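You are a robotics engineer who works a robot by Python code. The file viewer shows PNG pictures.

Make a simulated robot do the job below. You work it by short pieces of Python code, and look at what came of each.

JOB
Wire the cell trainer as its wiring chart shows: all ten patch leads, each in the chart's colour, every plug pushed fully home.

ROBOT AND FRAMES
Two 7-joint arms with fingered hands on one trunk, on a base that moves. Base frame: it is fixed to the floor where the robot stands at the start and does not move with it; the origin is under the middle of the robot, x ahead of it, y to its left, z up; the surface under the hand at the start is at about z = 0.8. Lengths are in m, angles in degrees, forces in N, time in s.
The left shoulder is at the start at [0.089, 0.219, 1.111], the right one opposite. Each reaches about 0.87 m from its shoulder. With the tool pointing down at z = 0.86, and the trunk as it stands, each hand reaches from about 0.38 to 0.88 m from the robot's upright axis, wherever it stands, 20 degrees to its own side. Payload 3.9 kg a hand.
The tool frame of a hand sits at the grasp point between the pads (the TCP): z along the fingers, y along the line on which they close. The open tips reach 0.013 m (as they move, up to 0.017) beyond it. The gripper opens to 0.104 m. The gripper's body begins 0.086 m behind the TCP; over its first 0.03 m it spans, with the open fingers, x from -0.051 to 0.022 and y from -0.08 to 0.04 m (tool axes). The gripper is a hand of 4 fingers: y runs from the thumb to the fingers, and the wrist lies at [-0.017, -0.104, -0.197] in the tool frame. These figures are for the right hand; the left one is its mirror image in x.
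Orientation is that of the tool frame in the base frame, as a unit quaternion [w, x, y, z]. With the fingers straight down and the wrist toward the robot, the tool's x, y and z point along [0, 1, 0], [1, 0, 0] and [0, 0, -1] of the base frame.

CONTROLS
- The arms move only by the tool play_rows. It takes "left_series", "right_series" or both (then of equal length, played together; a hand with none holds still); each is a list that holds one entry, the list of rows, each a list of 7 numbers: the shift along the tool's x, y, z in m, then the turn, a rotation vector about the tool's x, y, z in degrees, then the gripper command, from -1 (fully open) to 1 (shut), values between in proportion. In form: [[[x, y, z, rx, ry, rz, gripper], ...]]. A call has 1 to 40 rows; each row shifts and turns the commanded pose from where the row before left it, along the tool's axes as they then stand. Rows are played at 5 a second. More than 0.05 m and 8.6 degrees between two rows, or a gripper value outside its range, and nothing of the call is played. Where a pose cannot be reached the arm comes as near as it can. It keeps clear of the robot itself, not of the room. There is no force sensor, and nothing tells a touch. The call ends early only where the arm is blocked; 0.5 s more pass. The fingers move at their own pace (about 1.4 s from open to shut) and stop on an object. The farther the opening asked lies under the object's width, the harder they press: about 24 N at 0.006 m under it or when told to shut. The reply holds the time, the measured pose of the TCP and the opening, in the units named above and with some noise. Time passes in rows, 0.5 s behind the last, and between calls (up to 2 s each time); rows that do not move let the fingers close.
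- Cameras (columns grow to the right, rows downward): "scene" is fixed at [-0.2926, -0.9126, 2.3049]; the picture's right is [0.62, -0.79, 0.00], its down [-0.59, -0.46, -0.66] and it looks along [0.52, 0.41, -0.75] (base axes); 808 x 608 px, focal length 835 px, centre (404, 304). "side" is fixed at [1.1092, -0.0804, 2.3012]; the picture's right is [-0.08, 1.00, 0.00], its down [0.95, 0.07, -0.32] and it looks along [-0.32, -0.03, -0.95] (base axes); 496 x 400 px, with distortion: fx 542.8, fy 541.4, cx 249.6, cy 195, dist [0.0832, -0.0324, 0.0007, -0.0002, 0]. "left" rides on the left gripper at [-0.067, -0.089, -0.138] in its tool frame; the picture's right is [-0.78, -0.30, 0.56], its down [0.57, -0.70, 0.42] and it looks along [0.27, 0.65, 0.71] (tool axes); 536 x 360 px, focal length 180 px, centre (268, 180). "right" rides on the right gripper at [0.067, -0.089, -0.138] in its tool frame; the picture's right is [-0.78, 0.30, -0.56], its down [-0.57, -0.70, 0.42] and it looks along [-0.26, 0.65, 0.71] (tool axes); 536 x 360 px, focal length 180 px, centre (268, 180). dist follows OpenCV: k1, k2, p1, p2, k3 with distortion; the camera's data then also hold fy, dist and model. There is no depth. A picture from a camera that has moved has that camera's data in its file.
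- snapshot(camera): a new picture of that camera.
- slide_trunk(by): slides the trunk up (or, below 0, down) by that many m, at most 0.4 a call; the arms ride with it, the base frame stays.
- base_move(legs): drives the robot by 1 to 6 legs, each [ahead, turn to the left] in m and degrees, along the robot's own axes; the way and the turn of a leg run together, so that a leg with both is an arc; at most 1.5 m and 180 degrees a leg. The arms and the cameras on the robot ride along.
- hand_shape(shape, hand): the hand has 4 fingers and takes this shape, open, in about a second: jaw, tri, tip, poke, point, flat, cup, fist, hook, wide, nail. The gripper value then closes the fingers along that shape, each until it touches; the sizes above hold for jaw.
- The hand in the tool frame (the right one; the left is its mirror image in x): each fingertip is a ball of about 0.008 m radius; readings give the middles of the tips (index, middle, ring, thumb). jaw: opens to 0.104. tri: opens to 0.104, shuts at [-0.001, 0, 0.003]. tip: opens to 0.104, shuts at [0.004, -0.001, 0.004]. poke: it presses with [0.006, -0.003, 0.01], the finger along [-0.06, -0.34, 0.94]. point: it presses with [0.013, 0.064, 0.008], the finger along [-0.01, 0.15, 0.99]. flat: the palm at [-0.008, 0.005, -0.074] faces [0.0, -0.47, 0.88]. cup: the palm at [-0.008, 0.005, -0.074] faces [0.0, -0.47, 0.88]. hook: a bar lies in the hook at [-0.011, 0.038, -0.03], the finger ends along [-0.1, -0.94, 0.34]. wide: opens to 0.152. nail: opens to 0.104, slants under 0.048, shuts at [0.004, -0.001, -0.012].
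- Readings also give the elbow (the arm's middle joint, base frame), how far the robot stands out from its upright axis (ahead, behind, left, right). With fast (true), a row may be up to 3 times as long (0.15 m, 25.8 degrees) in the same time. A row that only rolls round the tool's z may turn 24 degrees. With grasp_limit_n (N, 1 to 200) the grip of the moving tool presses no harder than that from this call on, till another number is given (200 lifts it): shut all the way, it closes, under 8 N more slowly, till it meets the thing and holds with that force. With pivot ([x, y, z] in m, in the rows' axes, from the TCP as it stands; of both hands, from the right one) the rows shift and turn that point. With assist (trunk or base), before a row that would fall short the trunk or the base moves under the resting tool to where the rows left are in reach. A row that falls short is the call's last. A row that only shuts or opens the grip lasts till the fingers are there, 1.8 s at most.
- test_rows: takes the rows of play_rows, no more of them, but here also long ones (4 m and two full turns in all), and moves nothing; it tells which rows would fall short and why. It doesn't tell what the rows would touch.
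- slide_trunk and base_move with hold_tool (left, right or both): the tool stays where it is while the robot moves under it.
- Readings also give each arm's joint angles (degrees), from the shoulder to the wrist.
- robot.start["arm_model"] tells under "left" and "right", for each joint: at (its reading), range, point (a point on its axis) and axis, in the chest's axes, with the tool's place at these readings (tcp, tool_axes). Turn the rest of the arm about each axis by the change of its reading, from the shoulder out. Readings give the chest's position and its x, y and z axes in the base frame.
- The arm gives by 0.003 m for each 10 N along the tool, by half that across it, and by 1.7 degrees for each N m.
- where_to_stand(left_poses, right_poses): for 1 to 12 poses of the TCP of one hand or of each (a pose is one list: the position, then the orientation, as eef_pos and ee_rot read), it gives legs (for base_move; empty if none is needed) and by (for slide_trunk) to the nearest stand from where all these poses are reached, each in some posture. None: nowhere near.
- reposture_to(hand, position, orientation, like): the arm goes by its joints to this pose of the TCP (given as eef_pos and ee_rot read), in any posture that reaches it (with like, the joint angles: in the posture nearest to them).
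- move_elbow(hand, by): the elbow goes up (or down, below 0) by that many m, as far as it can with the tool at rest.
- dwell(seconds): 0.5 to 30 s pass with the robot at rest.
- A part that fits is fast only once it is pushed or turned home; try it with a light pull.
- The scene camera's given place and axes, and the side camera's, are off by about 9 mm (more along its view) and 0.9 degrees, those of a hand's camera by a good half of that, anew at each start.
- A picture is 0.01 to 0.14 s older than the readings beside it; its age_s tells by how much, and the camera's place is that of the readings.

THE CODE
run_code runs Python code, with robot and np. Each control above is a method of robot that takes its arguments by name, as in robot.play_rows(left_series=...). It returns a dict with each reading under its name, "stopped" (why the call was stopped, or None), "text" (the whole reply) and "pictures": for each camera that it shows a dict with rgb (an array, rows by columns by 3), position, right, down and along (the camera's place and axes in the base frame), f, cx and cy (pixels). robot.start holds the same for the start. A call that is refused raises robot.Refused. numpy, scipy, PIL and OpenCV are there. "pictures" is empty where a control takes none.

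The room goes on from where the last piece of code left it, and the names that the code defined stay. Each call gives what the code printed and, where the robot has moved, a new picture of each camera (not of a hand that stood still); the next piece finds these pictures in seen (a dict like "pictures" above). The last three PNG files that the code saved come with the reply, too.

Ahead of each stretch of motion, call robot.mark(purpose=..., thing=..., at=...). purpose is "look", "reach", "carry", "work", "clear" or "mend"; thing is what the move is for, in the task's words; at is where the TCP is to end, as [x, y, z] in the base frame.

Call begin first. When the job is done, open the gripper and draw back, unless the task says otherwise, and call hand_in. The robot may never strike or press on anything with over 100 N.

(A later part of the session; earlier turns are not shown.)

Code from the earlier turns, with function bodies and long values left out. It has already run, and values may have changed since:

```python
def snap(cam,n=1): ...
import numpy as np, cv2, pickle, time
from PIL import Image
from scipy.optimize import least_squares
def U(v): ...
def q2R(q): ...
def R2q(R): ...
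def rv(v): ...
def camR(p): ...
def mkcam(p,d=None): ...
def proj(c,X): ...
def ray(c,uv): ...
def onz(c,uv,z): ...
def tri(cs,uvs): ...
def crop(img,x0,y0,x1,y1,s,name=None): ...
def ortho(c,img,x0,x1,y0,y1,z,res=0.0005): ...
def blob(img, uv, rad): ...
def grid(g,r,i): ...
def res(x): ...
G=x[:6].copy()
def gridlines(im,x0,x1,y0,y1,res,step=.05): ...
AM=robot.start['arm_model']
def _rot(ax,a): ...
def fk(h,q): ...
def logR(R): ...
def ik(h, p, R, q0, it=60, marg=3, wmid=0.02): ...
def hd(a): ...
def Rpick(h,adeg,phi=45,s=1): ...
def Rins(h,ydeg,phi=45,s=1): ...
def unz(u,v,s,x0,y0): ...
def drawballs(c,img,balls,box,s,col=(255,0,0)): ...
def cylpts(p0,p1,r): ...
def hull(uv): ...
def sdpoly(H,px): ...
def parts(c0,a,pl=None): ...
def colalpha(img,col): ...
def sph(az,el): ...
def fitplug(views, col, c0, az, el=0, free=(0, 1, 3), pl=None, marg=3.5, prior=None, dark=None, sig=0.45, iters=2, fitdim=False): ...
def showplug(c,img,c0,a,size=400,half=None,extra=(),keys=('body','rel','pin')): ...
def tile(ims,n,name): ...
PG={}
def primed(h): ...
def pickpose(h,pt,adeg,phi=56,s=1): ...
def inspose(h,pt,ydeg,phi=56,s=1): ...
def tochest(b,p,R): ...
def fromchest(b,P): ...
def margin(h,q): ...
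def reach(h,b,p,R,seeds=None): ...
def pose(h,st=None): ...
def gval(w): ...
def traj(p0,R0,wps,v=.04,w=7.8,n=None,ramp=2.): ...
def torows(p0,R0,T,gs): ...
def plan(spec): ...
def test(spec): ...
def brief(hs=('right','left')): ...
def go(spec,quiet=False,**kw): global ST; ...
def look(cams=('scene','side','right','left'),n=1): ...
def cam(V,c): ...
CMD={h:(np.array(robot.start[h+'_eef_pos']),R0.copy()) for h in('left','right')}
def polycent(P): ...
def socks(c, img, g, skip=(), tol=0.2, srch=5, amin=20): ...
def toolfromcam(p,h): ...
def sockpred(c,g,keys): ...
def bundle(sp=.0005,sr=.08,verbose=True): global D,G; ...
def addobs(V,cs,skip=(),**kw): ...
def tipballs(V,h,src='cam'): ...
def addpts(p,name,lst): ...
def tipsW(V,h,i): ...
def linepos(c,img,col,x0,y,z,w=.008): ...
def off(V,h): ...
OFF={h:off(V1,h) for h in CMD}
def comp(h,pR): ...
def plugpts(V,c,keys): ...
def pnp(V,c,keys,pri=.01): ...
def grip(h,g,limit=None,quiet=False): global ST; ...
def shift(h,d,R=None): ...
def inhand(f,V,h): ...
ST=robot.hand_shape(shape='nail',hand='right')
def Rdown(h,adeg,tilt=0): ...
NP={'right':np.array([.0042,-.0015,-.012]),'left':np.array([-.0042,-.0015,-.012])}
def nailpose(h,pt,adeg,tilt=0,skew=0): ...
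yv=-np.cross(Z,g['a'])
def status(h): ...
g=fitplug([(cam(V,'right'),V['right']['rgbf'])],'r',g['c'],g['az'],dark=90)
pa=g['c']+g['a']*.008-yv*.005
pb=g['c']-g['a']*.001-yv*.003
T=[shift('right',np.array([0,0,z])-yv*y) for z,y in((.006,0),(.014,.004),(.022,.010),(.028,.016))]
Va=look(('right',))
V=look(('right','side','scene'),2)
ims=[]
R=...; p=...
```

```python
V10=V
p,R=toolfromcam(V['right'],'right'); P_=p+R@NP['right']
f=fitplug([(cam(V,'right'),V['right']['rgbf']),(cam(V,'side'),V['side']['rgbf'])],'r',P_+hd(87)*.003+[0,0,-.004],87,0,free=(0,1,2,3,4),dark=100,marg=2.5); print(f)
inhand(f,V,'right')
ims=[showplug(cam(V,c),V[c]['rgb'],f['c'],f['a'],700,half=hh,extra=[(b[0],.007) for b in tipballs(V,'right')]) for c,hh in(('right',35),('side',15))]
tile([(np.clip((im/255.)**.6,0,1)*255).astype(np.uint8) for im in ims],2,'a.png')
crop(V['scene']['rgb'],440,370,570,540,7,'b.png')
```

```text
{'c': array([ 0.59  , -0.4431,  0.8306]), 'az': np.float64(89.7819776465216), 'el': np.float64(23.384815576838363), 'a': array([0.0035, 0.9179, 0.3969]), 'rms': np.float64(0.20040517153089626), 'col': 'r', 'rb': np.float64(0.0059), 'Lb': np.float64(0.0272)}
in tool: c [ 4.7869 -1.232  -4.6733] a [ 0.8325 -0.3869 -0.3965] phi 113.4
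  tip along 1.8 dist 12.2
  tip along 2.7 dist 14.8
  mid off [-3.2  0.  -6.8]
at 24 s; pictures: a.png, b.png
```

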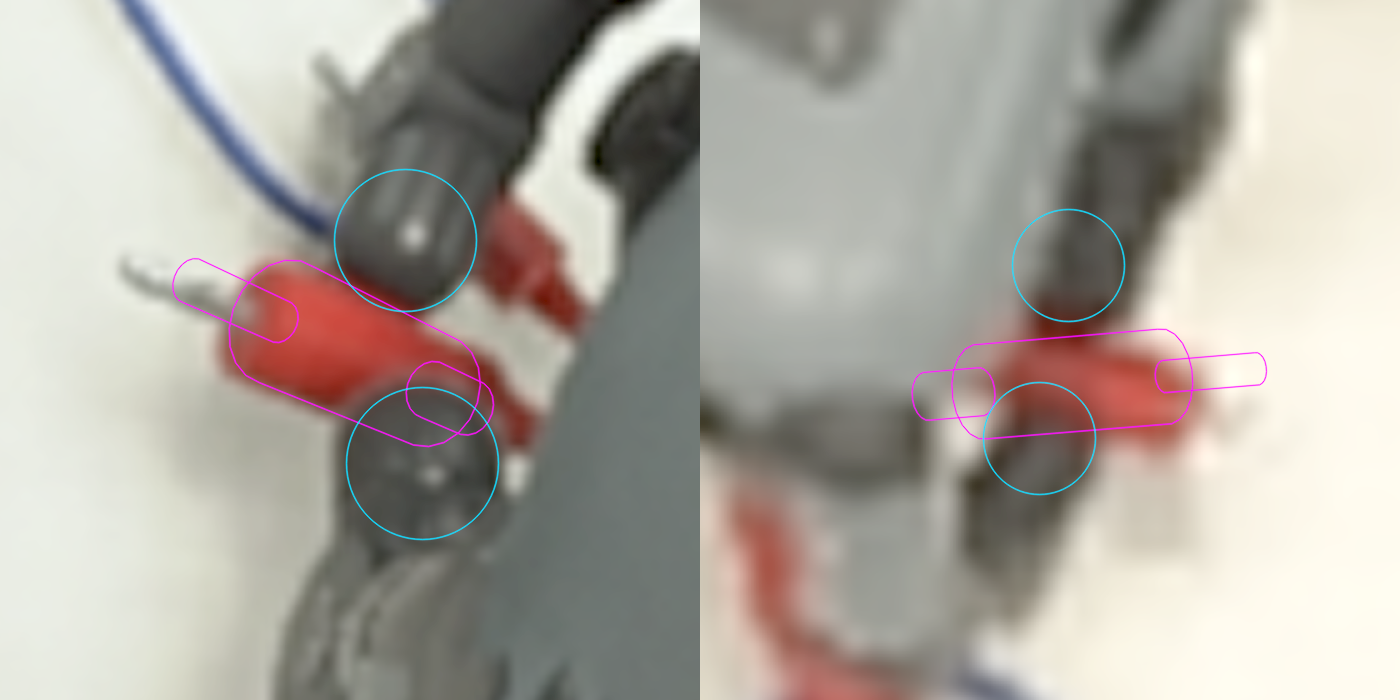

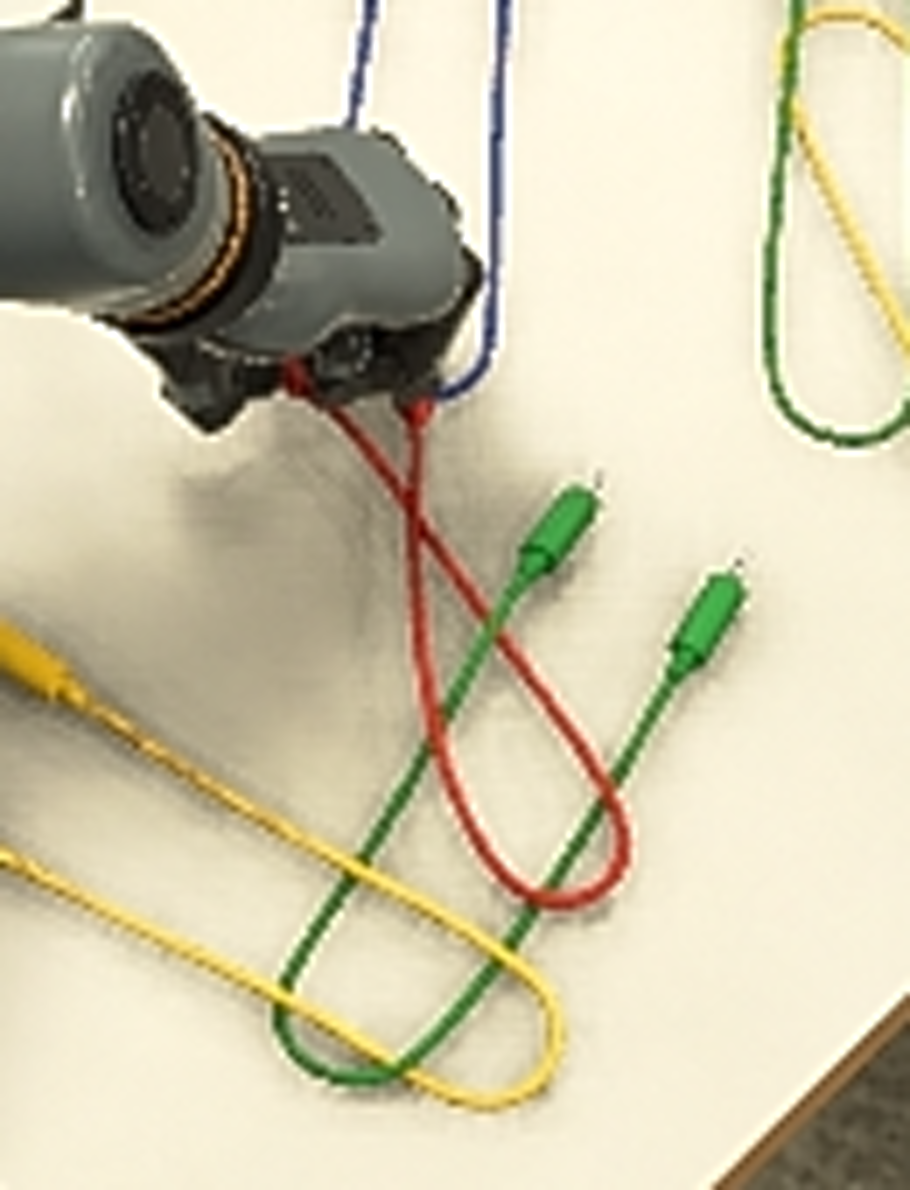

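```python
def clickuv(c,c0,size,half,u,v):
    uv=proj(c,c0); s=size/(2*half); return np.array([(u+.5)/s-.5+int(uv[0])-half,(v+.5)/s-.5+int(uv[1])-half])
cs=[cam(V10,'right'),cam(V10,'side')]
Xt,e=tri(cs,[clickuv(cs[0],f['c'],700,35,125,265),clickuv(cs[1],f['c'],700,15,545,418)]); print(e)
Xf,e=tri(cs,[clickuv(cs[0],f['c'],700,35,245,320),clickuv(cs[1],f['c'],700,15,480,405)]); print(e)
print(R.T@(Xt-p),R.T@(Xf-p),np.linalg.norm(Xt-Xf))
def stand():
    b=ST['robot x, y, heading']; c_=ST['chest position']; ax=ST['chest axes'][0]
    return (c_[0],c_[1],np.degrees(np.arctan2(ax[1],ax[0])),c_[2])
def show(h,b,pR,tag=''):
    rr=reach(h,b,*pR,seeds=[ST[h+'_joint angles'],AM['right']['at'],[30,40,20,90,60,-60,30]])
    print(tag,h,'-' if rr is None else (rr[0].round().tolist(),'el',rr[1][3].round(2).tolist()))
for zc_ in (1.1,1.22,1.32):
    b=(0,0,0,zc_); print('chest',zc_)
    for yh in (0,25):
      for pit in (0,30,60):
        show('right',b,(np.array([.52,-.10,1.34]),rv(-pit*hd(yh+90))@Rdown('right',yh+90)),f'top y{yh} pitch{pit}')
    for yh in(-20,-45): 
        show('left',b,inspose('left',np.array([.52,-.12,.92]),yh,18,-1),f'B low {yh}')
        show('left',b,inspose('left',np.array([.52,-.05,1.28]),yh,18,-1),f'B top {yh}')
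    show('right',b,inspose('right',grid(G,0,0)+[0,0,.02],30,18,-1),'ins')
    show('right',b,(np.array([.6,-.45,.8]),Rdown('right',65)),'pick')
```

```text
[array([0.41, 0.15]), array([1.18, 0.64])]
[array([-0.05, -0.02]), array([-0.15, -0.1 ])]
[ 0.0301 -0.0078 -0.0054] [ 0.0175 -0.0054 -0.0051] 0.012759870314127442
chest 1.1
top y0 pitch0 right ([122.0, 61.0, -60.0, 90.0, 95.0, -105.0, 58.0], 'el', [0.27, -0.35, 1.31])
top y0 pitch30 right ([106.0, 70.0, -48.0, 119.0, 67.0, -96.0, 68.0], 'el', [0.27, -0.4, 1.26])
top y0 pitch60 right ([71.0, 43.0, -25.0, 132.0, 8.0, -98.0, 52.0], 'el', [0.35, -0.34, 1.09])
top y25 pitch0 right ([112.0, 60.0, -46.0, 88.0, 98.0, -102.0, 36.0], 'el', [0.29, -0.36, 1.28])
top y25 pitch30 right ([84.0, 63.0, -20.0, 117.0, 73.0, -88.0, 44.0], 'el', [0.3, -0.41, 1.18])
top y25 pitch60 right ([7.0, 124.0, 24.0, 129.0, 24.0, -22.0, 110.0], 'el', [0.09, -0.46, 1.27])
B low -20 left ([60.0, 29.0, -59.0, 115.0, 37.0, -86.0, 88.0], 'el', [0.35, 0.29, 1.0])
B top -20 left ([109.0, 48.0, -49.0, 95.0, 90.0, -95.0, 78.0], 'el', [0.33, 0.31, 1.26])
B low -45 left ([51.0, 22.0, -45.0, 110.0, 45.0, -82.0, 52.0], 'el', [0.33, 0.27, 0.95])
B top -45 left ([104.0, 45.0, -42.0, 88.0, 98.0, -91.0, 51.0], 'el', [0.34, 0.3, 1.24])
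ins right ([67.0, 21.0, -59.0, 78.0, 49.0, -62.0, 60.0], 'el', [0.36, -0.24, 1.02])
pick right ([13.0, 58.0, -14.0, 100.0, 33.0, -69.0, 49.0], 'el', [0.15, -0.46, 0.95])
chest 1.22
top y0 pitch0 right ([102.0, 67.0, -52.0, 113.0, 88.0, -101.0, 68.0], 'el', [0.29, -0.39, 1.36])
top y0 pitch30 right ([75.0, 60.0, -32.0, 134.0, 46.0, -104.0, 70.0], 'el', [0.31, -0.4, 1.26])
top y0 pitch60 right ([41.0, 8.0, -24.0, 138.0, -28.0, -86.0, 26.0], 'el', [0.29, -0.22, 1.02])
top y25 pitch0 right ([92.0, 68.0, -41.0, 111.0, 94.0, -93.0, 43.0], 'el', [0.29, -0.41, 1.33])
top y25 pitch30 right ([59.0, 61.0, -13.0, 134.0, 60.0, -84.0, 46.0], 'el', [0.29, -0.43, 1.21])
top y25 pitch60 right ([-42.0, 115.0, 54.0, 135.0, -9.0, -31.0, 122.0], 'el', [0.11, -0.48, 1.34])
B low -20 left ([47.0, 25.0, -65.0, 107.0, 22.0, -75.0, 86.0], 'el', [0.3, 0.29, 1.05])
B top -20 left ([93.0, 51.0, -50.0, 113.0, 80.0, -88.0, 85.0], 'el', [0.34, 0.34, 1.31])
B low -45 left ([46.0, 26.0, -58.0, 105.0, 39.0, -64.0, 53.0], 'el', [0.3, 0.3, 1.05])
B top -45 left ([87.0, 49.0, -43.0, 107.0, 89.0, -83.0, 56.0], 'el', [0.35, 0.34, 1.29])
ins right ([58.0, 14.0, -61.0, 67.0, 41.0, -51.0, 57.0], 'el', [0.34, -0.22, 1.08])
pick right ([11.0, 45.0, -17.0, 86.0, 20.0, -57.0, 46.0], 'el', [0.15, -0.42, 1.02])
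chest 1.32
top y0 pitch0 right ([86.0, 69.0, -50.0, 126.0, 78.0, -96.0, 74.0], 'el', [0.29, -0.42, 1.41])
top y0 pitch30 right ([48.0, 34.0, -28.0, 139.0, 11.0, -110.0, 52.0], 'el', [0.31, -0.34, 1.19])
top y0 pitch60 right ([13.0, -2.0, -32.0, 139.0, -41.0, -63.0, 23.0], 'el', [0.16, -0.19, 1.04])
top y25 pitch0 right ([69.0, 62.0, -30.0, 124.0, 79.0, -94.0, 46.0], 'el', [0.3, -0.42, 1.34])
top y25 pitch30 right ([-17.0, 126.0, 33.0, 139.0, 48.0, -28.0, 85.0], 'el', [0.12, -0.45, 1.49])
top y25 pitch60 right ([-48.0, 119.0, 42.0, 135.0, -36.0, -40.0, 142.0], 'el', [0.13, -0.48, 1.44])
B low -20 left ([38.0, 21.0, -69.0, 96.0, 12.0, -64.0, 85.0], 'el', [0.27, 0.28, 1.11])
B top -20 left ([72.0, 43.0, -45.0, 121.0, 61.0, -92.0, 85.0], 'el', [0.35, 0.34, 1.31])
B low -45 left ([44.0, 26.0, -68.0, 94.0, 34.0, -50.0, 55.0], 'el', [0.29, 0.3, 1.14])
B top -45 left ([67.0, 41.0, -37.0, 115.0, 72.0, -85.0, 55.0], 'el', [0.35, 0.34, 1.28])
ins right ([55.0, 4.0, -65.0, 47.0, 40.0, -37.0, 52.0], 'el', [0.32, -0.18, 1.16])
pick right ([16.0, 44.0, -32.0, 68.0, 18.0, -40.0, 56.0], 'el', [0.17, -0.41, 1.12])
at 24 s; pictures: none, as the robot has not moved
```

```python
robot.mark(purpose='carry',thing='red patch lead',at=[.52,-.10,1.34])
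R_=CMD['right'][1]
r=go({'right':dict(wps=[(np.array([.63,-.45,.875]),R_),(np.array([.665,-.48,.97]),R_),(np.array([.65,-.50,1.04]),R_)],v=.025)})
V=look(('right','side','scene'))
crop(V['scene']['rgb'],400,280,630,550,4,'a.png'); crop(V['side']['rgb'],40,60,200,240,6,'b.png')
```

```text
11 rows
right pos [ 0.6516 -0.5     1.0397] err mm [ 1.6  0.  -0.3] deg [ 0.06  0.04 -0.26] w 0.0051 q [46.9, 68.8, -16.1, 83.4, 52.6, -87.0, 34.9] el [ 0.24 -0.46  1.07]
   tips [[0.0079, 0.0083, -0.0119], [-0.0115, -0.0021, -0.0571], [-0.0304, -0.0037, -0.0639], [-0.0011, -0.0124, -0.0129]]
clock 27.1 chest [0.0001, -0.0001, 1.0974] base [0.0016, -0.0015, -0.2]
at 27 s; pictures: scene, right, side, a.png, b.png
```

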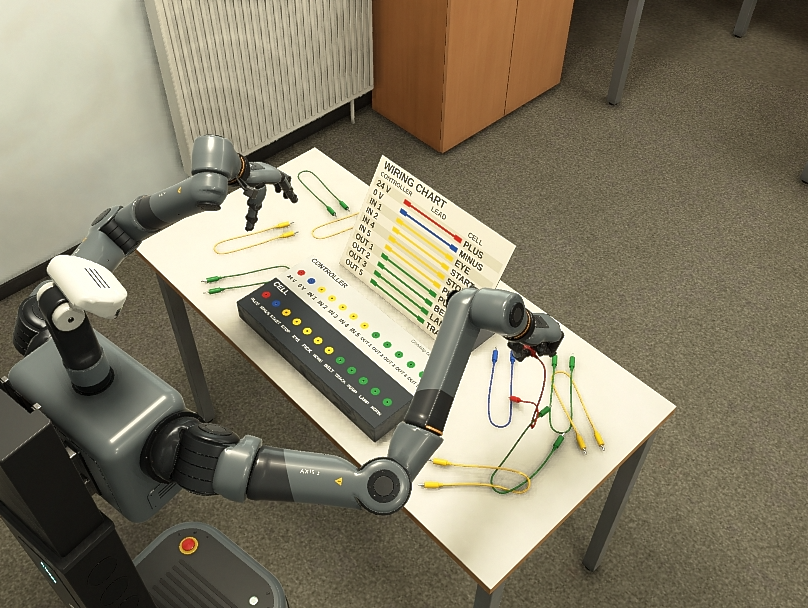

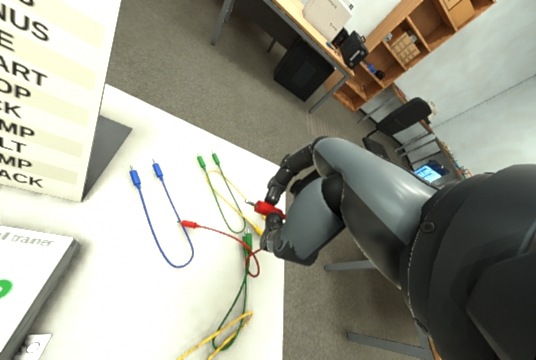

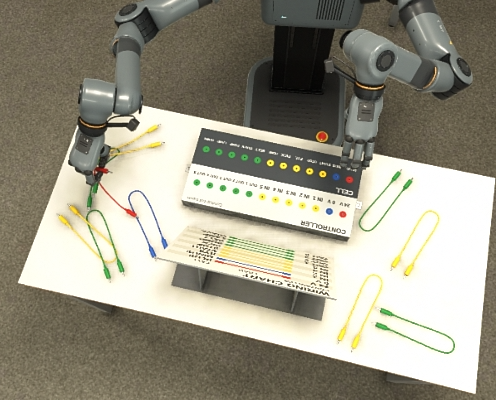

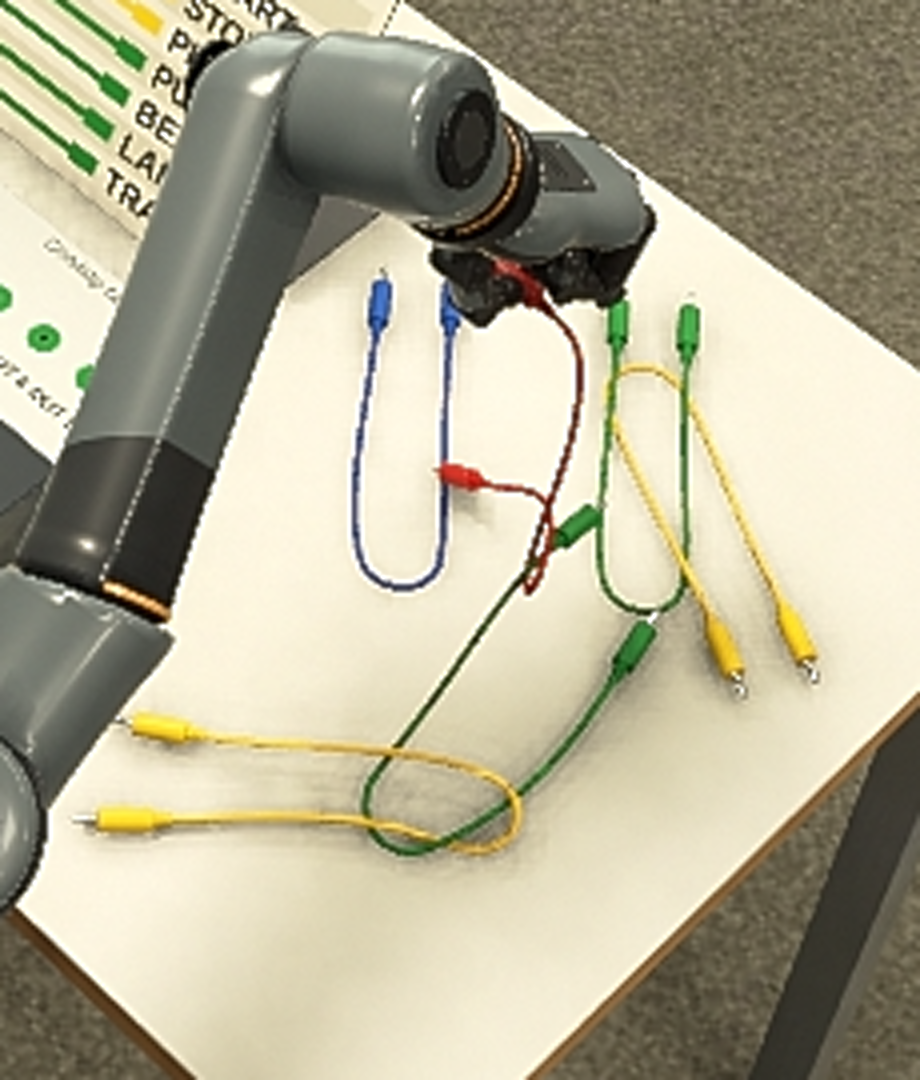

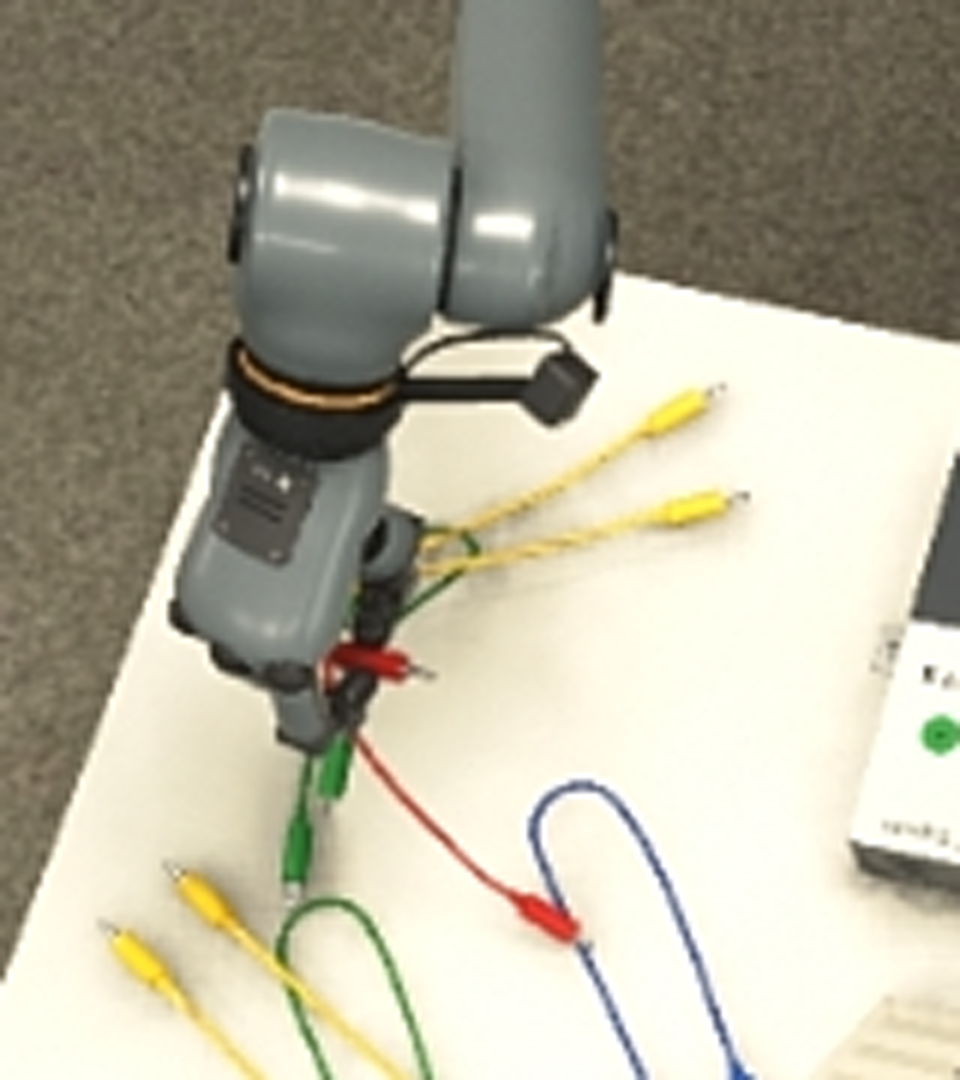

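```python
V11=look(('right','side','scene'),3)
i1=crop(V11['right']['rgb'],170,195,290,360,7); i2=crop(V11['scene']['rgb'],480,340,580,505,7)
Image.fromarray(np.hstack([i1,i2])).save('a.png')
cs=[cam(V11,'right'),cam(V11,'scene')]
```

```text
at 28 s; pictures: a.png
```

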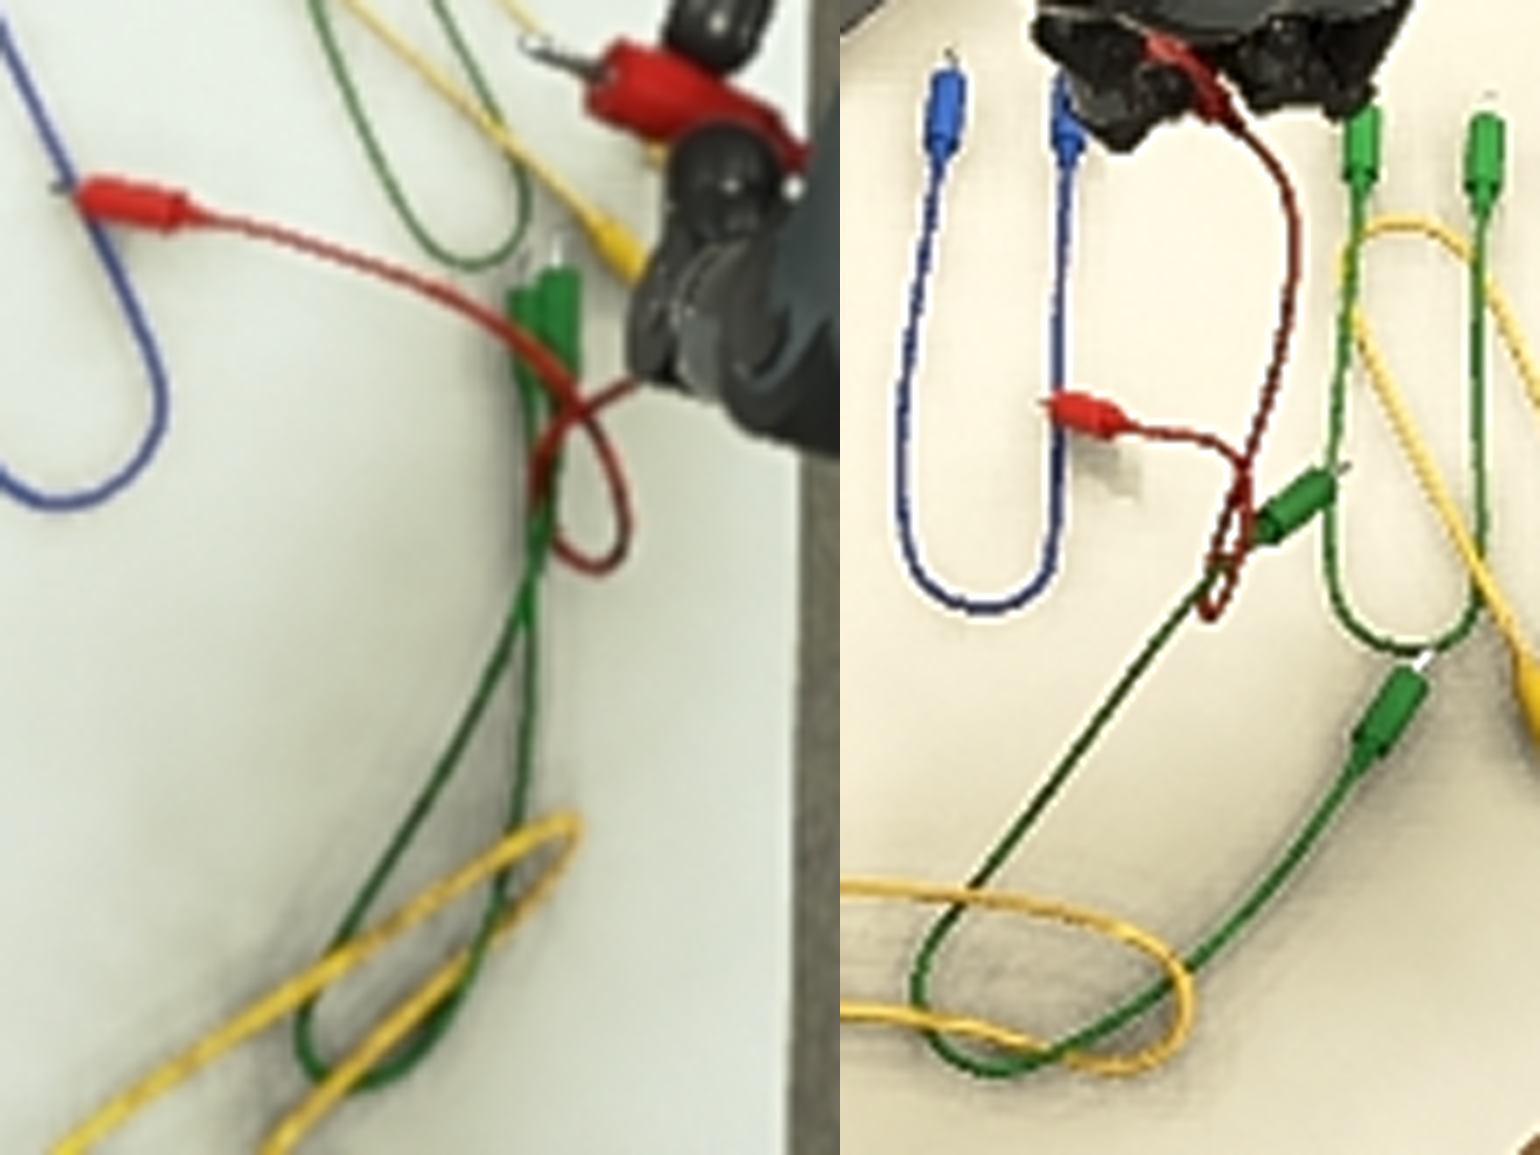

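```python
for nm,a,b in [('R2',(130,203),(242,412)),('R2pin',(52,188),(195,400)),('cross',(580,412),(403,475)),('bottom',(595,572),(372,617)),('G1a',(558,305),(460,500)),('G1b',(525,320),(552,712)),('gU',(330,1080),(120,1060)),('yU',(575,825),(348,1010))]:
    X,e=tri(cs,[unz(*a,7,170,195),unz(*b,7,480,340)]); print(nm,X,e)
print(tri([cs[0],cs[1],cam(V11,'side')],[unz(130,203,7,170,195),unz(242,412,7,480,340),unz(550,920,6,40,60)]))
print(tri([cs[0],cs[1],cam(V11,'side')],[unz(558,305,7,170,195),unz(460,500,7,480,340),unz(335,770,6,40,60)]))
```

```text
R2 [ 0.69   -0.4676  0.8191] [array([-0.12,  0.12]), array([ 0.21, -0.08])]
R2pin [ 0.6958 -0.4494  0.8038] [array([-0.36,  0.34]), array([ 0.6 , -0.19])]
cross [ 0.6265 -0.5467  0.9265] [array([ 0.41, -0.51]), array([-0.79,  0.43])]
bottom [ 0.5949 -0.5607  0.9062] [array([ 0.04, -0.04]), array([-0.07,  0.03])]
G1a [ 0.6537 -0.5572  0.895 ] [array([-0.36,  0.48]), array([ 0.62, -0.38])]
G1b [ 0.6674 -0.5955  0.8019] [array([-0.38,  0.49]), array([ 0.53, -0.3 ])]
gU [ 0.4897 -0.5515  0.7926] [array([ 1.54, -0.96]), array([-2.61,  0.24])]
yU [ 0.5347 -0.6039  0.817 ] [array([-0.19,  0.17]), array([ 0.3 , -0.08])]
(array([ 0.6916, -0.4673,  0.816 ]), [array([-0.52, -0.31]), array([0.35, 0.23]), array([-0.29, -0.46])])
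(array([ 0.653 , -0.5561,  0.8958]), [array([-0.65,  0.77]), array([ 0.06, -0.64]), array([-1.24,  0.45])])
at 28 s; pictures: none, as the robot has not moved
```

```python
r=go({'right':dict(wps=[(np.array([.70,-.495,1.07]),R_),(np.array([.735,-.49,1.12]),R_)],v=.03)})
V=look(('right','side','scene'))
i1=crop(V['right']['rgb'],150,180,310,360,6); i2=crop(V['scene']['rgb'],460,280,620,520,4.5)
Image.fromarray(np.hstack([i1,i2])).save('a.png')
```

```text
5 rows
right pos [ 0.7354 -0.4891  1.1189] err mm [ 0.4  0.9 -1.1] deg [ 0.09  0.19 -0.26] w 0.0024 q [82.2, 53.3, -32.3, 42.0, 46.9, -84.0, 21.6] el [ 0.33 -0.37  1.15]
   tips [[0.0075, 0.0072, -0.0115], [-0.0115, -0.0021, -0.0571], [-0.0304, -0.0037, -0.0639], [-0.0007, -0.0147, -0.0139]]
clock 29.4 chest [0.0, -0.0002, 1.0974] base [0.0016, -0.0015, -0.2]
at 30 s; pictures: scene, right, side, a.png
```

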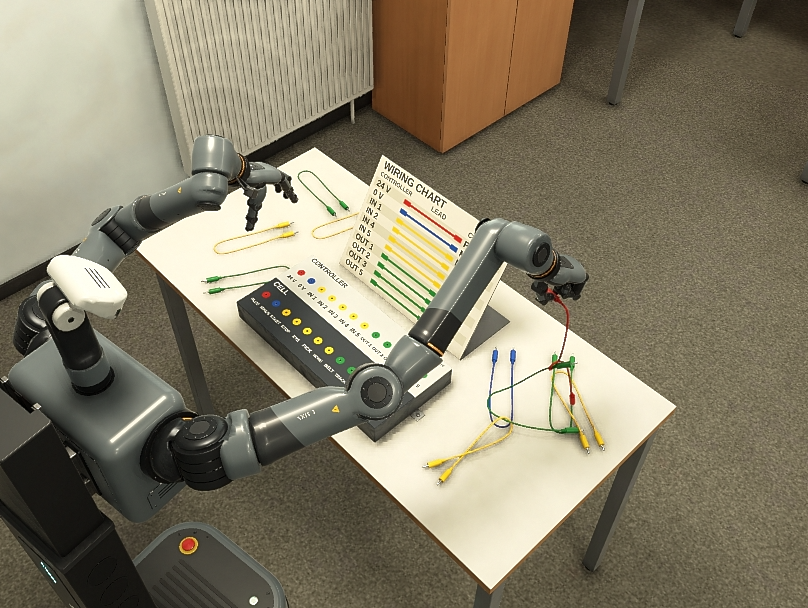

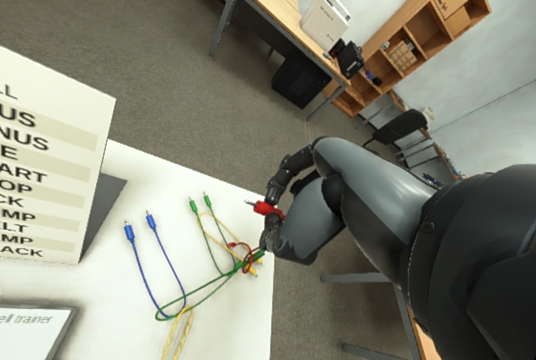

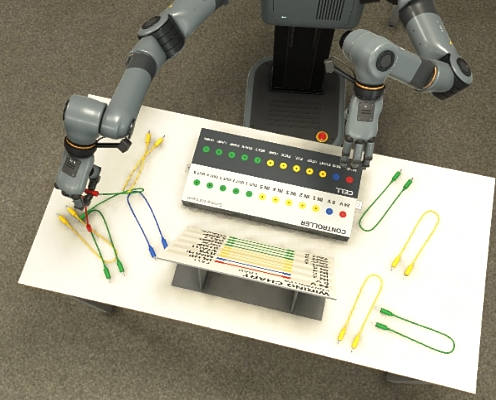

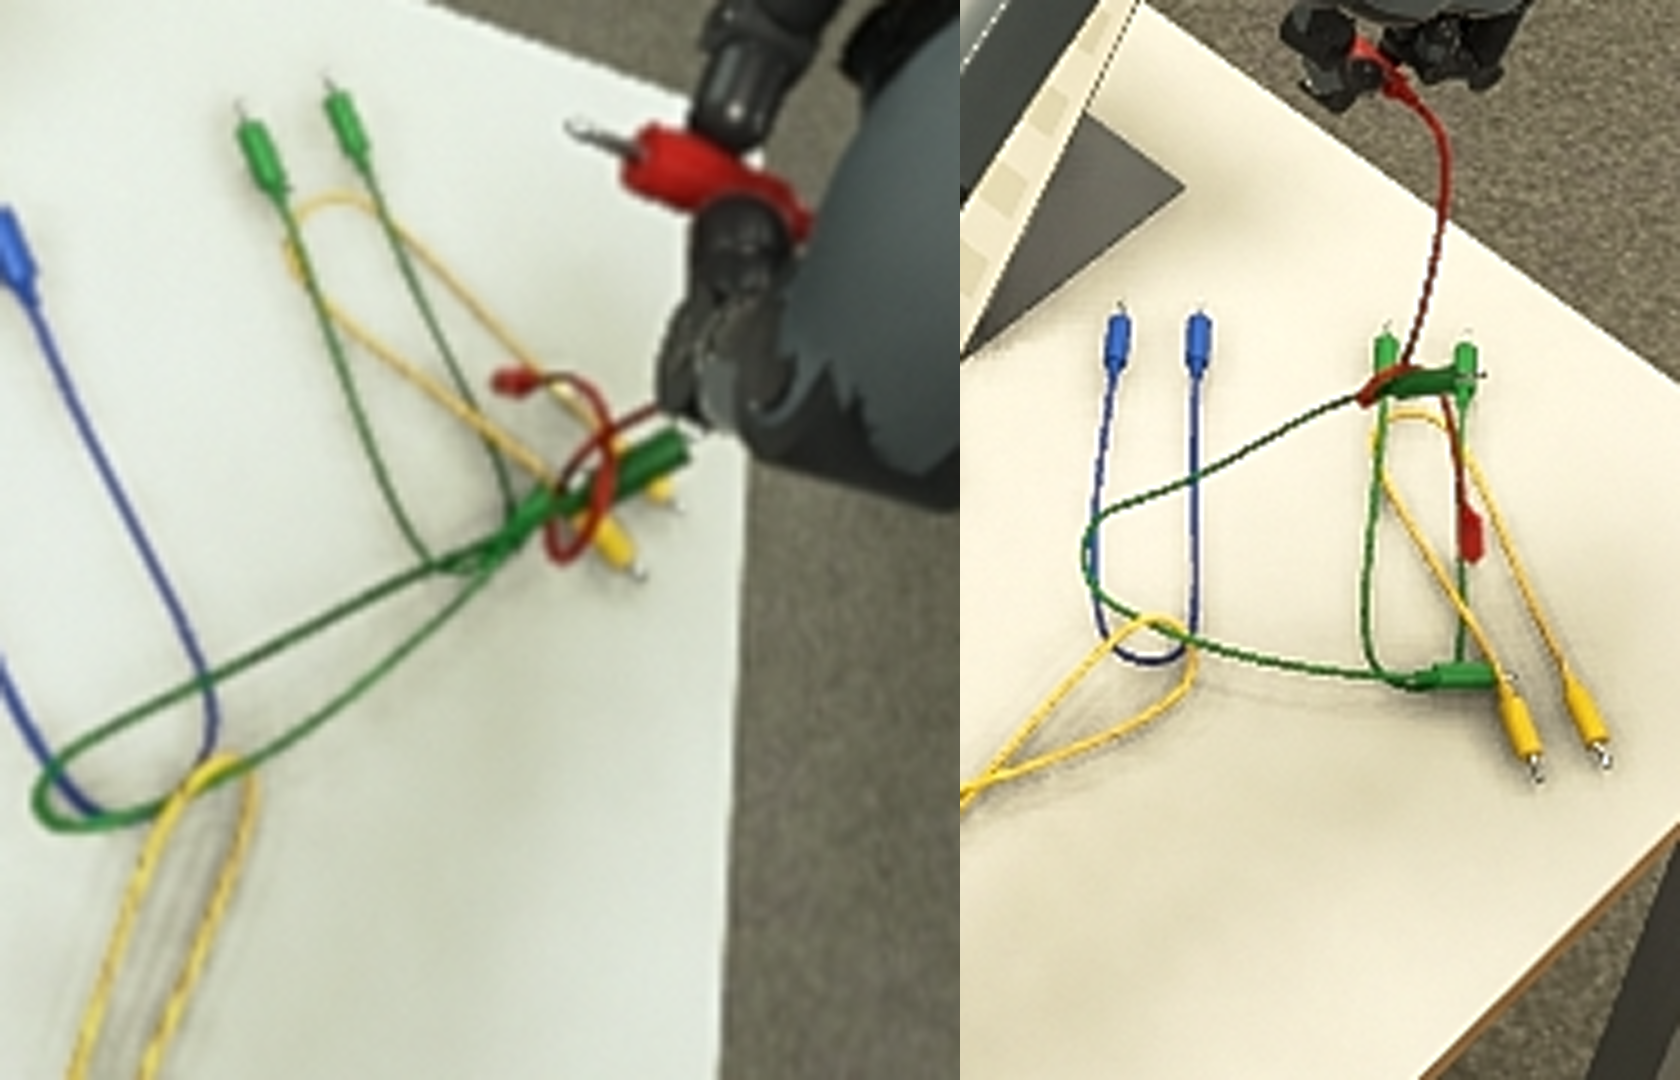

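```python
V12=look(('right','side','scene'),3)
def cordfit(views,col,P0,n=40,lam=3.):
    from scipy.interpolate import CubicSpline
    P0=np.array(P0,float); s=np.r_[0,np.cumsum(np.linalg.norm(np.diff(P0,axis=0),axis=1))]; ss=np.linspace(0,s[-1],n); P_=P0.copy()
    for it,w in enumerate((5,3,2.5)):
        X=CubicSpline(s,P_)(ss); dX=CubicSpline(s,P_)(ss,1); tg=[]
        for c,img in views:
            uv=proj(c,X); t=proj(c,X+dX*.001)-uv; L=np.linalg.norm(t,axis=1); t/=L[:,None]; nn=np.c_[-t[:,1],t[:,0]]; o=np.linspace(-w,w,25)
            q=(uv[:,None]+o[None,:,None]*nn[:,None]).astype(np.float32); a=cv2.remap(colalpha(img,col),q[...,0],q[...,1],cv2.INTER_LINEAR)
            a=a-np.percentile(a,20,axis=1)[:,None]; pk=a.max(1); a=np.clip(a-.4*pk[:,None],0,None); d=(a*o).sum(1)/np.maximum(a.sum(1),1e-6)
            tg.append((c,uv+d[:,None]*nn,nn,(pk>12)*1.))
        def f(x):
            Pn=x.reshape(-1,3); X=CubicSpline(s,Pn)(ss)
            return np.concatenate([((proj(c,X)-u)*nn).sum(1)*wt/.4 for c,u,nn,wt in tg]+[(Pn-P0).ravel()/.006])
        P_=least_squares(f,P_.ravel(),loss='soft_l1',x_scale=.001).x.reshape(-1,3)
    return CubicSpline(s,P_)(ss)
def drawcurve(c,img,X,box,s):
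    im=crop(img,*box,s).copy(); uv=(proj(c,X)-np.array(box[:2])+.5)*s-.5
    for i,u in enumerate(uv):
        cv2.circle(im,(int(u[0]),int(u[1])),2,(255,0,255),-1)
        if i%5==0: cv2.putText(im,str(i),(int(u[0])+4,int(u[1])-4),0,.5,(200,0,200),1)
    return im
cr,cs_,ci=[cam(V12,c) for c in('right','scene','side')]
P0=[]
for a,b in [((650,465),(465,382)),((430,568),(340,418)),((210,680),(215,482)),((45,790),(130,530)),((110,825),(150,600)),((260,755),(260,650)),((420,640),(390,677)),((530,515),(500,677))]:
    X,e=tri([cr,cs_],[unz(*a,6,150,180),unz(*b,4.5,460,280)]); print(X,e); P0.append(X)
for nm,a,b in [('R2',(515,380),(510,535)),('curlbottom',(562,555),(402,400)),('yU',(232,760),(200,620))]:
    print(nm,tri([cr,cs_],[unz(*a,6,150,180),unz(*b,4.5,460,280)]))
XG=cordfit([(cam(V12,c),V12[c]['rgbf']) for c in('right','scene','side')],'g',P0)
print(XG[::3])
Image.fromarray(np.hstack([drawcurve(cs_,V12['scene']['rgb'],XG,(410,310,620,500),5),drawcurve(ci,V12['side']['rgb'],XG,(50,110,180,300),5)])).save('a.png')
```

```text
[ 0.7063 -0.5514  0.9911] [array([-0.56,  0.6 ]), array([ 0.94, -0.46])]
[ 0.6853 -0.5066  0.9496] [array([-0.63,  0.5 ]), array([ 1.09, -0.29])]
[ 0.6613 -0.4657  0.8917] [array([-1.4 ,  0.78]), array([ 2.45, -0.16])]
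[ 0.6376 -0.4354  0.8526] [array([-0.71,  0.28]), array([1.25, 0.08])]
[ 0.6243 -0.4573  0.83  ] [array([-0.61,  0.27]), array([1.01, 0.03])]
[ 0.6368 -0.5051  0.8171] [array([ 1.24, -0.71]), array([-1.82,  0.15])]
[ 0.6663 -0.5606  0.8107] [array([ 0.99, -0.75]), array([-1.29,  0.3 ])]
[ 0.7054 -0.603   0.806 ] [array([-0.71,  0.65]), array([ 0.83, -0.3 ])]
R2 (array([ 0.751 , -0.5754,  0.847 ]), [array([-0.98,  1.  ]), array([ 1.2 , -0.55])])
curlbottom (array([ 0.6866, -0.5311,  0.9808]), [array([-0.11,  0.1 ]), array([ 0.19, -0.07])])
yU (array([ 0.6349, -0.4866,  0.8287]), [array([-2.73,  1.46]), array([ 4.23, -0.19])])
[[ 0.7148 -0.5513  0.9872]
 [ 0.6992 -0.5314  0.9709]
 [ 0.685  -0.5113  0.9494]
 [ 0.6719 -0.4911  0.9255]
 [ 0.6599 -0.4707  0.902 ]
 [ 0.6489 -0.4505  0.8815]
 [ 0.6378 -0.4362  0.8625]
 [ 0.6259 -0.4389  0.8403]
 [ 0.6239 -0.4634  0.8258]
 [ 0.6346 -0.5     0.8216]
 [ 0.6503 -0.533   0.8176]
 [ 0.6681 -0.5599  0.8125]
 [ 0.6867 -0.5822  0.8083]
 [ 0.7051 -0.6017  0.807 ]]
at 32 s; pictures: a.png
```

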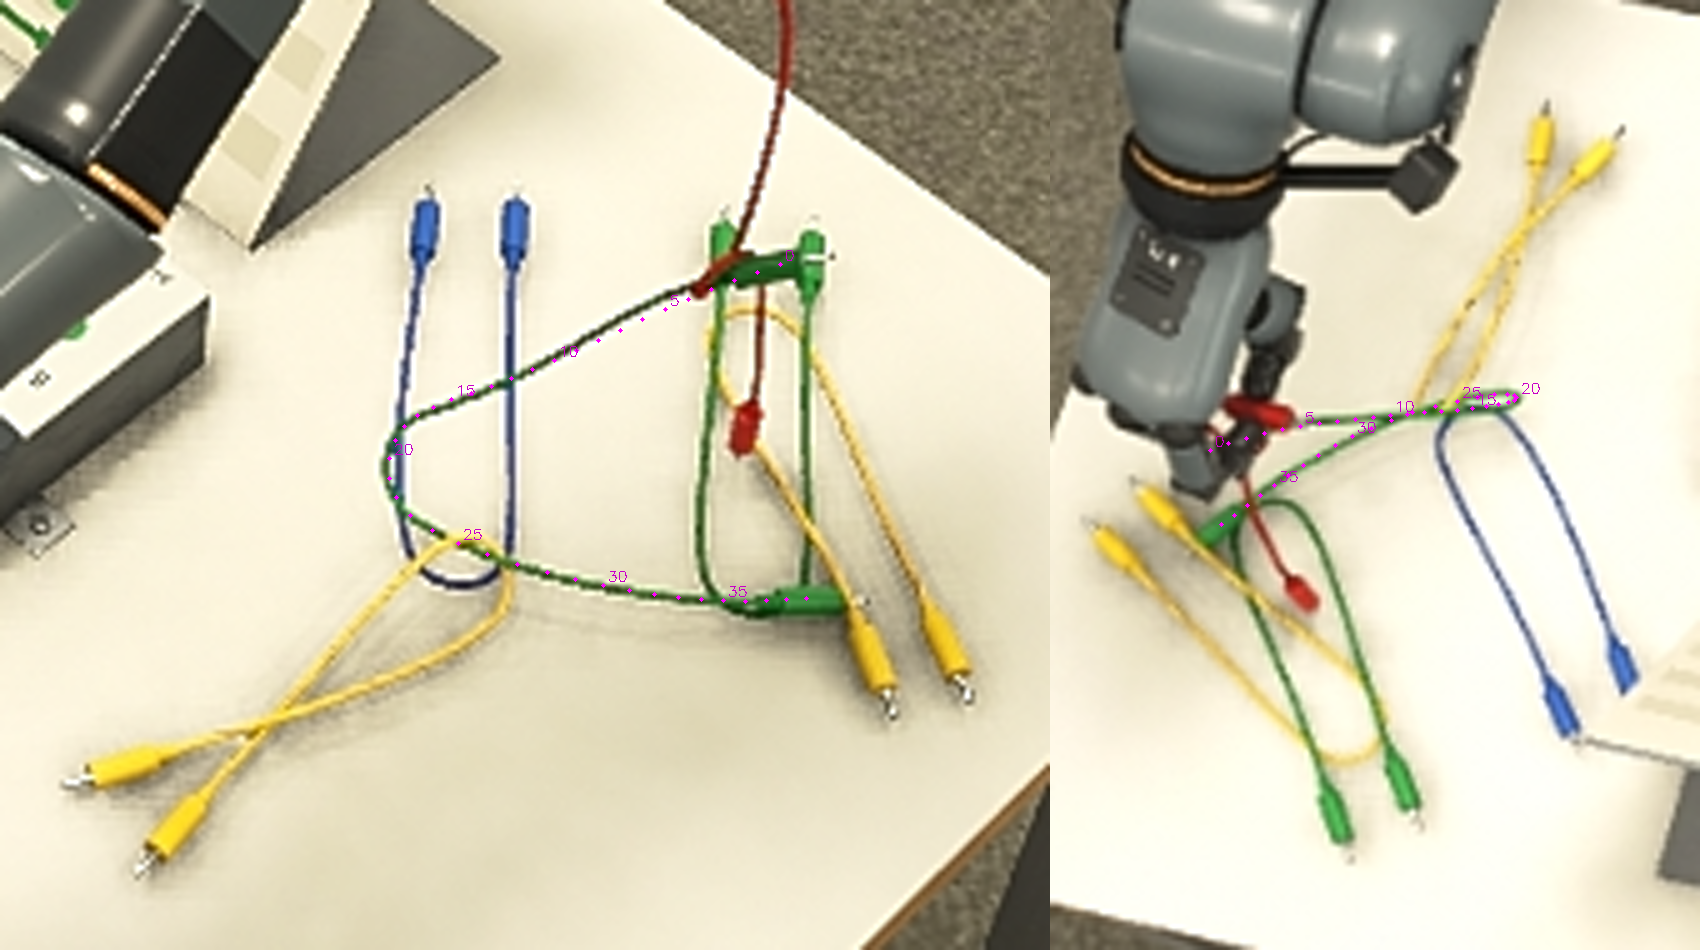

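```python
def feas(h,b,pR):
    rr=reach(h,b,*pR,seeds=[ST[h+'_joint angles'],AM['right']['at']])
    return None if rr is None else rr[0]
pG=XG[13]
tasks={'Lg0':('left',inspose('left',pG,0,0,-1)),'Lg-20':('left',inspose('left',pG,-20,0,-1)),'Lg20':('left',inspose('left',pG,20,0,-1)),'Rnow':('right',CMD['right']),'Rpull':('right',(np.array([.76,-.57,1.16]),CMD['right'][1])),
'Lplus':('left',inspose('left',grid(G,1,0)+[0,0,.02],-45,18,-1)),'R24':('right',inspose('right',grid(G,0,0)+[0,0,.02],30,18,-1)),'Rblue':('right',nailpose('right',PG['B2']['c'],32)),'RG2':('right',nailpose('right',PG['G2a']['c'],28)),'RY2':('right',nailpose('right',PG['Y2a']['c'],51)),
'R11':('right',inspose('right',grid(G,0,11)+[0,0,.02],30,18,-1)),'Rc10':('right',inspose('right',grid(G,1,10)+[0,0,.02],30,18,-1)),'Lc2':('left',inspose('left',grid(G,1,2)+[0,0,.02],-45,18,-1))}
for th,d in [(-20,.12),(-20,.18),(-30,.1),(-30,.16),(-40,.1),(-40,.16)]:
    b=(d*np.cos(np.radians(th)),d*np.sin(np.radians(th)),th,1.17)
    print(th,d,{k:(None if (q:=feas(h,b,pR)) is None else (int(margin(h,q)),int(q[3]))) for k,(h,pR) in tasks.items()})
```

```text
-20 0.12 {'Lg0': None, 'Lg-20': (9, 33), 'Lg20': None, 'Rnow': (32, 78), 'Rpull': (36, 50), 'Lplus': (3, 141), 'R24': (15, 71), 'Rblue': (24, 26), 'RG2': None, 'RY2': (54, 56), 'R11': (31, 112), 'Rc10': (9, 134), 'Lc2': None}
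-20 0.18 {'Lg0': (5, 39), 'Lg-20': (18, 60), 'Lg20': None, 'Rnow': (29, 97), 'Rpull': (31, 77), 'Lplus': None, 'R24': (17, 82), 'Rblue': (35, 62), 'RG2': (21, 23), 'RY2': (56, 77), 'R11': (18, 125), 'Rc10': (3, 140), 'Lc2': None}
-30 0.1 {'Lg0': (17, 34), 'Lg-20': (30, 56), 'Lg20': None, 'Rnow': (39, 52), 'Rpull': None, 'Lplus': (4, 139), 'R24': None, 'Rblue': None, 'RG2': None, 'RY2': None, 'R11': (46, 97), 'Rc10': (22, 121), 'Lc2': None}
-30 0.16 {'Lg0': (14, 65), 'Lg-20': (23, 77), 'Lg20': (13, 47), 'Rnow': (33, 78), 'Rpull': (37, 51), 'Lplus': None, 'R24': (3, 60), 'Rblue': None, 'RG2': None, 'RY2': (52, 58), 'R11': (32, 111), 'Rc10': (11, 132), 'Lc2': None}
-40 0.1 {'Lg0': (15, 64), 'Lg-20': (24, 76), 'Lg20': (13, 46), 'Rnow': None, 'Rpull': None, 'Lplus': (6, 137), 'R24': None, 'Rblue': None, 'RG2': None, 'RY2': None, 'R11': (42, 84), 'Rc10': (32, 111), 'Lc2': None}
-40 0.16 {'Lg0': (7, 84), 'Lg-20': (17, 93), 'Lg20': (8, 75), 'Rnow': (39, 57), 'Rpull': None, 'Lplus': (4, 139), 'R24': None, 'Rblue': None, 'RG2': None, 'RY2': (28, 30), 'R11': (44, 99), 'Rc10': (22, 121), 'Lc2': None}
at 32 s; pictures: none, as the robot has not moved
```

```python
def arc(d,th,b=(0,0,0)):
    t=np.radians(th); v=np.array([d*np.sinc(t/np.pi),d*(1-np.cos(t))/t if abs(t)>1e-9 else 0,0]); w=rv([0,0,b[2]])@v
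    return (b[0]+w[0],b[1]+w[1],b[2]+th)
tasks['Rtop']=('right',(np.array([.58,-.2,1.3]),Rdown('right',85)))
tasks['Llow']=('left',inspose('left',np.array([.58,-.22,.93]),-45,18,-1))
for zc_ in(1.18,1.28):
  for th,d in [(-22,.18),(-28,.15),(-28,.19),(-34,.18)]:
    b=arc(d,th)+(zc_,)
    print(zc_,th,d,{k:(None if (q:=feas(h,b,pR)) is None else (int(margin(h,q)),int(q[3]))) for k,(h,pR) in tasks.items()})
```

```text
1.18 -22 0.18 {'Lg0': None, 'Lg-20': (13, 51), 'Lg20': None, 'Rnow': (31, 94), 'Rpull': (33, 72), 'Lplus': None, 'R24': (19, 86), 'Rblue': (38, 59), 'RG2': None, 'RY2': (59, 71), 'R11': (21, 122), 'Rc10': (3, 140), 'Lc2': None, 'Rtop': (18, 120), 'Llow': (8, 135)}
1.18 -28 0.15 {'Lg0': (11, 35), 'Lg-20': (25, 58), 'Lg20': None, 'Rnow': (34, 78), 'Rpull': (38, 49), 'Lplus': None, 'R24': (9, 71), 'Rblue': (20, 22), 'RG2': None, 'RY2': (50, 52), 'R11': (32, 111), 'Rc10': (10, 133), 'Lc2': None, 'Rtop': (20, 110), 'Llow': (7, 136)}
1.18 -28 0.19 {'Lg0': (17, 52), 'Lg-20': (22, 67), 'Lg20': None, 'Rnow': (31, 91), 'Rpull': (34, 69), 'Lplus': None, 'R24': (11, 80), 'Rblue': (33, 52), 'RG2': None, 'RY2': (59, 67), 'R11': (24, 119), 'Rc10': (5, 138), 'Lc2': None, 'Rtop': (20, 116), 'Llow': (3, 140)}
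1.18 -34 0.18 {'Lg0': (12, 64), 'Lg-20': (21, 77), 'Lg20': (12, 45), 'Rnow': (34, 80), 'Rpull': (38, 53), 'Lplus': None, 'R24': (3, 69), 'Rblue': (16, 25), 'RG2': None, 'RY2': (50, 55), 'R11': (31, 112), 'Rc10': (10, 133), 'Lc2': None, 'Rtop': (22, 109), 'Llow': (3, 141)}
1.28 -22 0.18 {'Lg0': None, 'Lg-20': (3, 31), 'Lg20': None, 'Rnow': (37, 97), 'Rpull': (39, 78), 'Lplus': (5, 138), 'R24': (15, 72), 'Rblue': (28, 30), 'RG2': None, 'RY2': (48, 50), 'R11': (31, 112), 'Rc10': (13, 130), 'Lc2': (4, 139), 'Rtop': (10, 133), 'Llow': (18, 125)}
1.28 -28 0.15 {'Lg0': None, 'Lg-20': (15, 40), 'Lg20': None, 'Rnow': (40, 81), 'Rpull': (44, 58), 'Lplus': (7, 136), 'R24': (4, 56), 'Rblue': None, 'RG2': None, 'RY2': None, 'R11': (43, 100), 'Rc10': (22, 121), 'Lc2': (5, 138), 'Rtop': (16, 122), 'Llow': (17, 126)}
1.28 -28 0.19 {'Lg0': (5, 30), 'Lg-20': (19, 54), 'Lg20': None, 'Rnow': (38, 93), 'Rpull': (40, 75), 'Lplus': (3, 140), 'R24': (7, 66), 'Rblue': None, 'RG2': None, 'RY2': (43, 45), 'R11': (34, 109), 'Rc10': (16, 127), 'Lc2': (3, 140), 'Rtop': (14, 129), 'Llow': (12, 131)}
1.28 -34 0.18 {'Lg0': (20, 48), 'Lg-20': (30, 64), 'Lg20': None, 'Rnow': (40, 83), 'Rpull': (44, 62), 'Lplus': (5, 138), 'R24': None, 'Rblue': None, 'RG2': None, 'RY2': (20, 22), 'R11': (42, 101), 'Rc10': (21, 122), 'Lc2': None, 'Rtop': (17, 122), 'Llow': (9, 134)}
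at 32 s; pictures: none, as the robot has not moved
```

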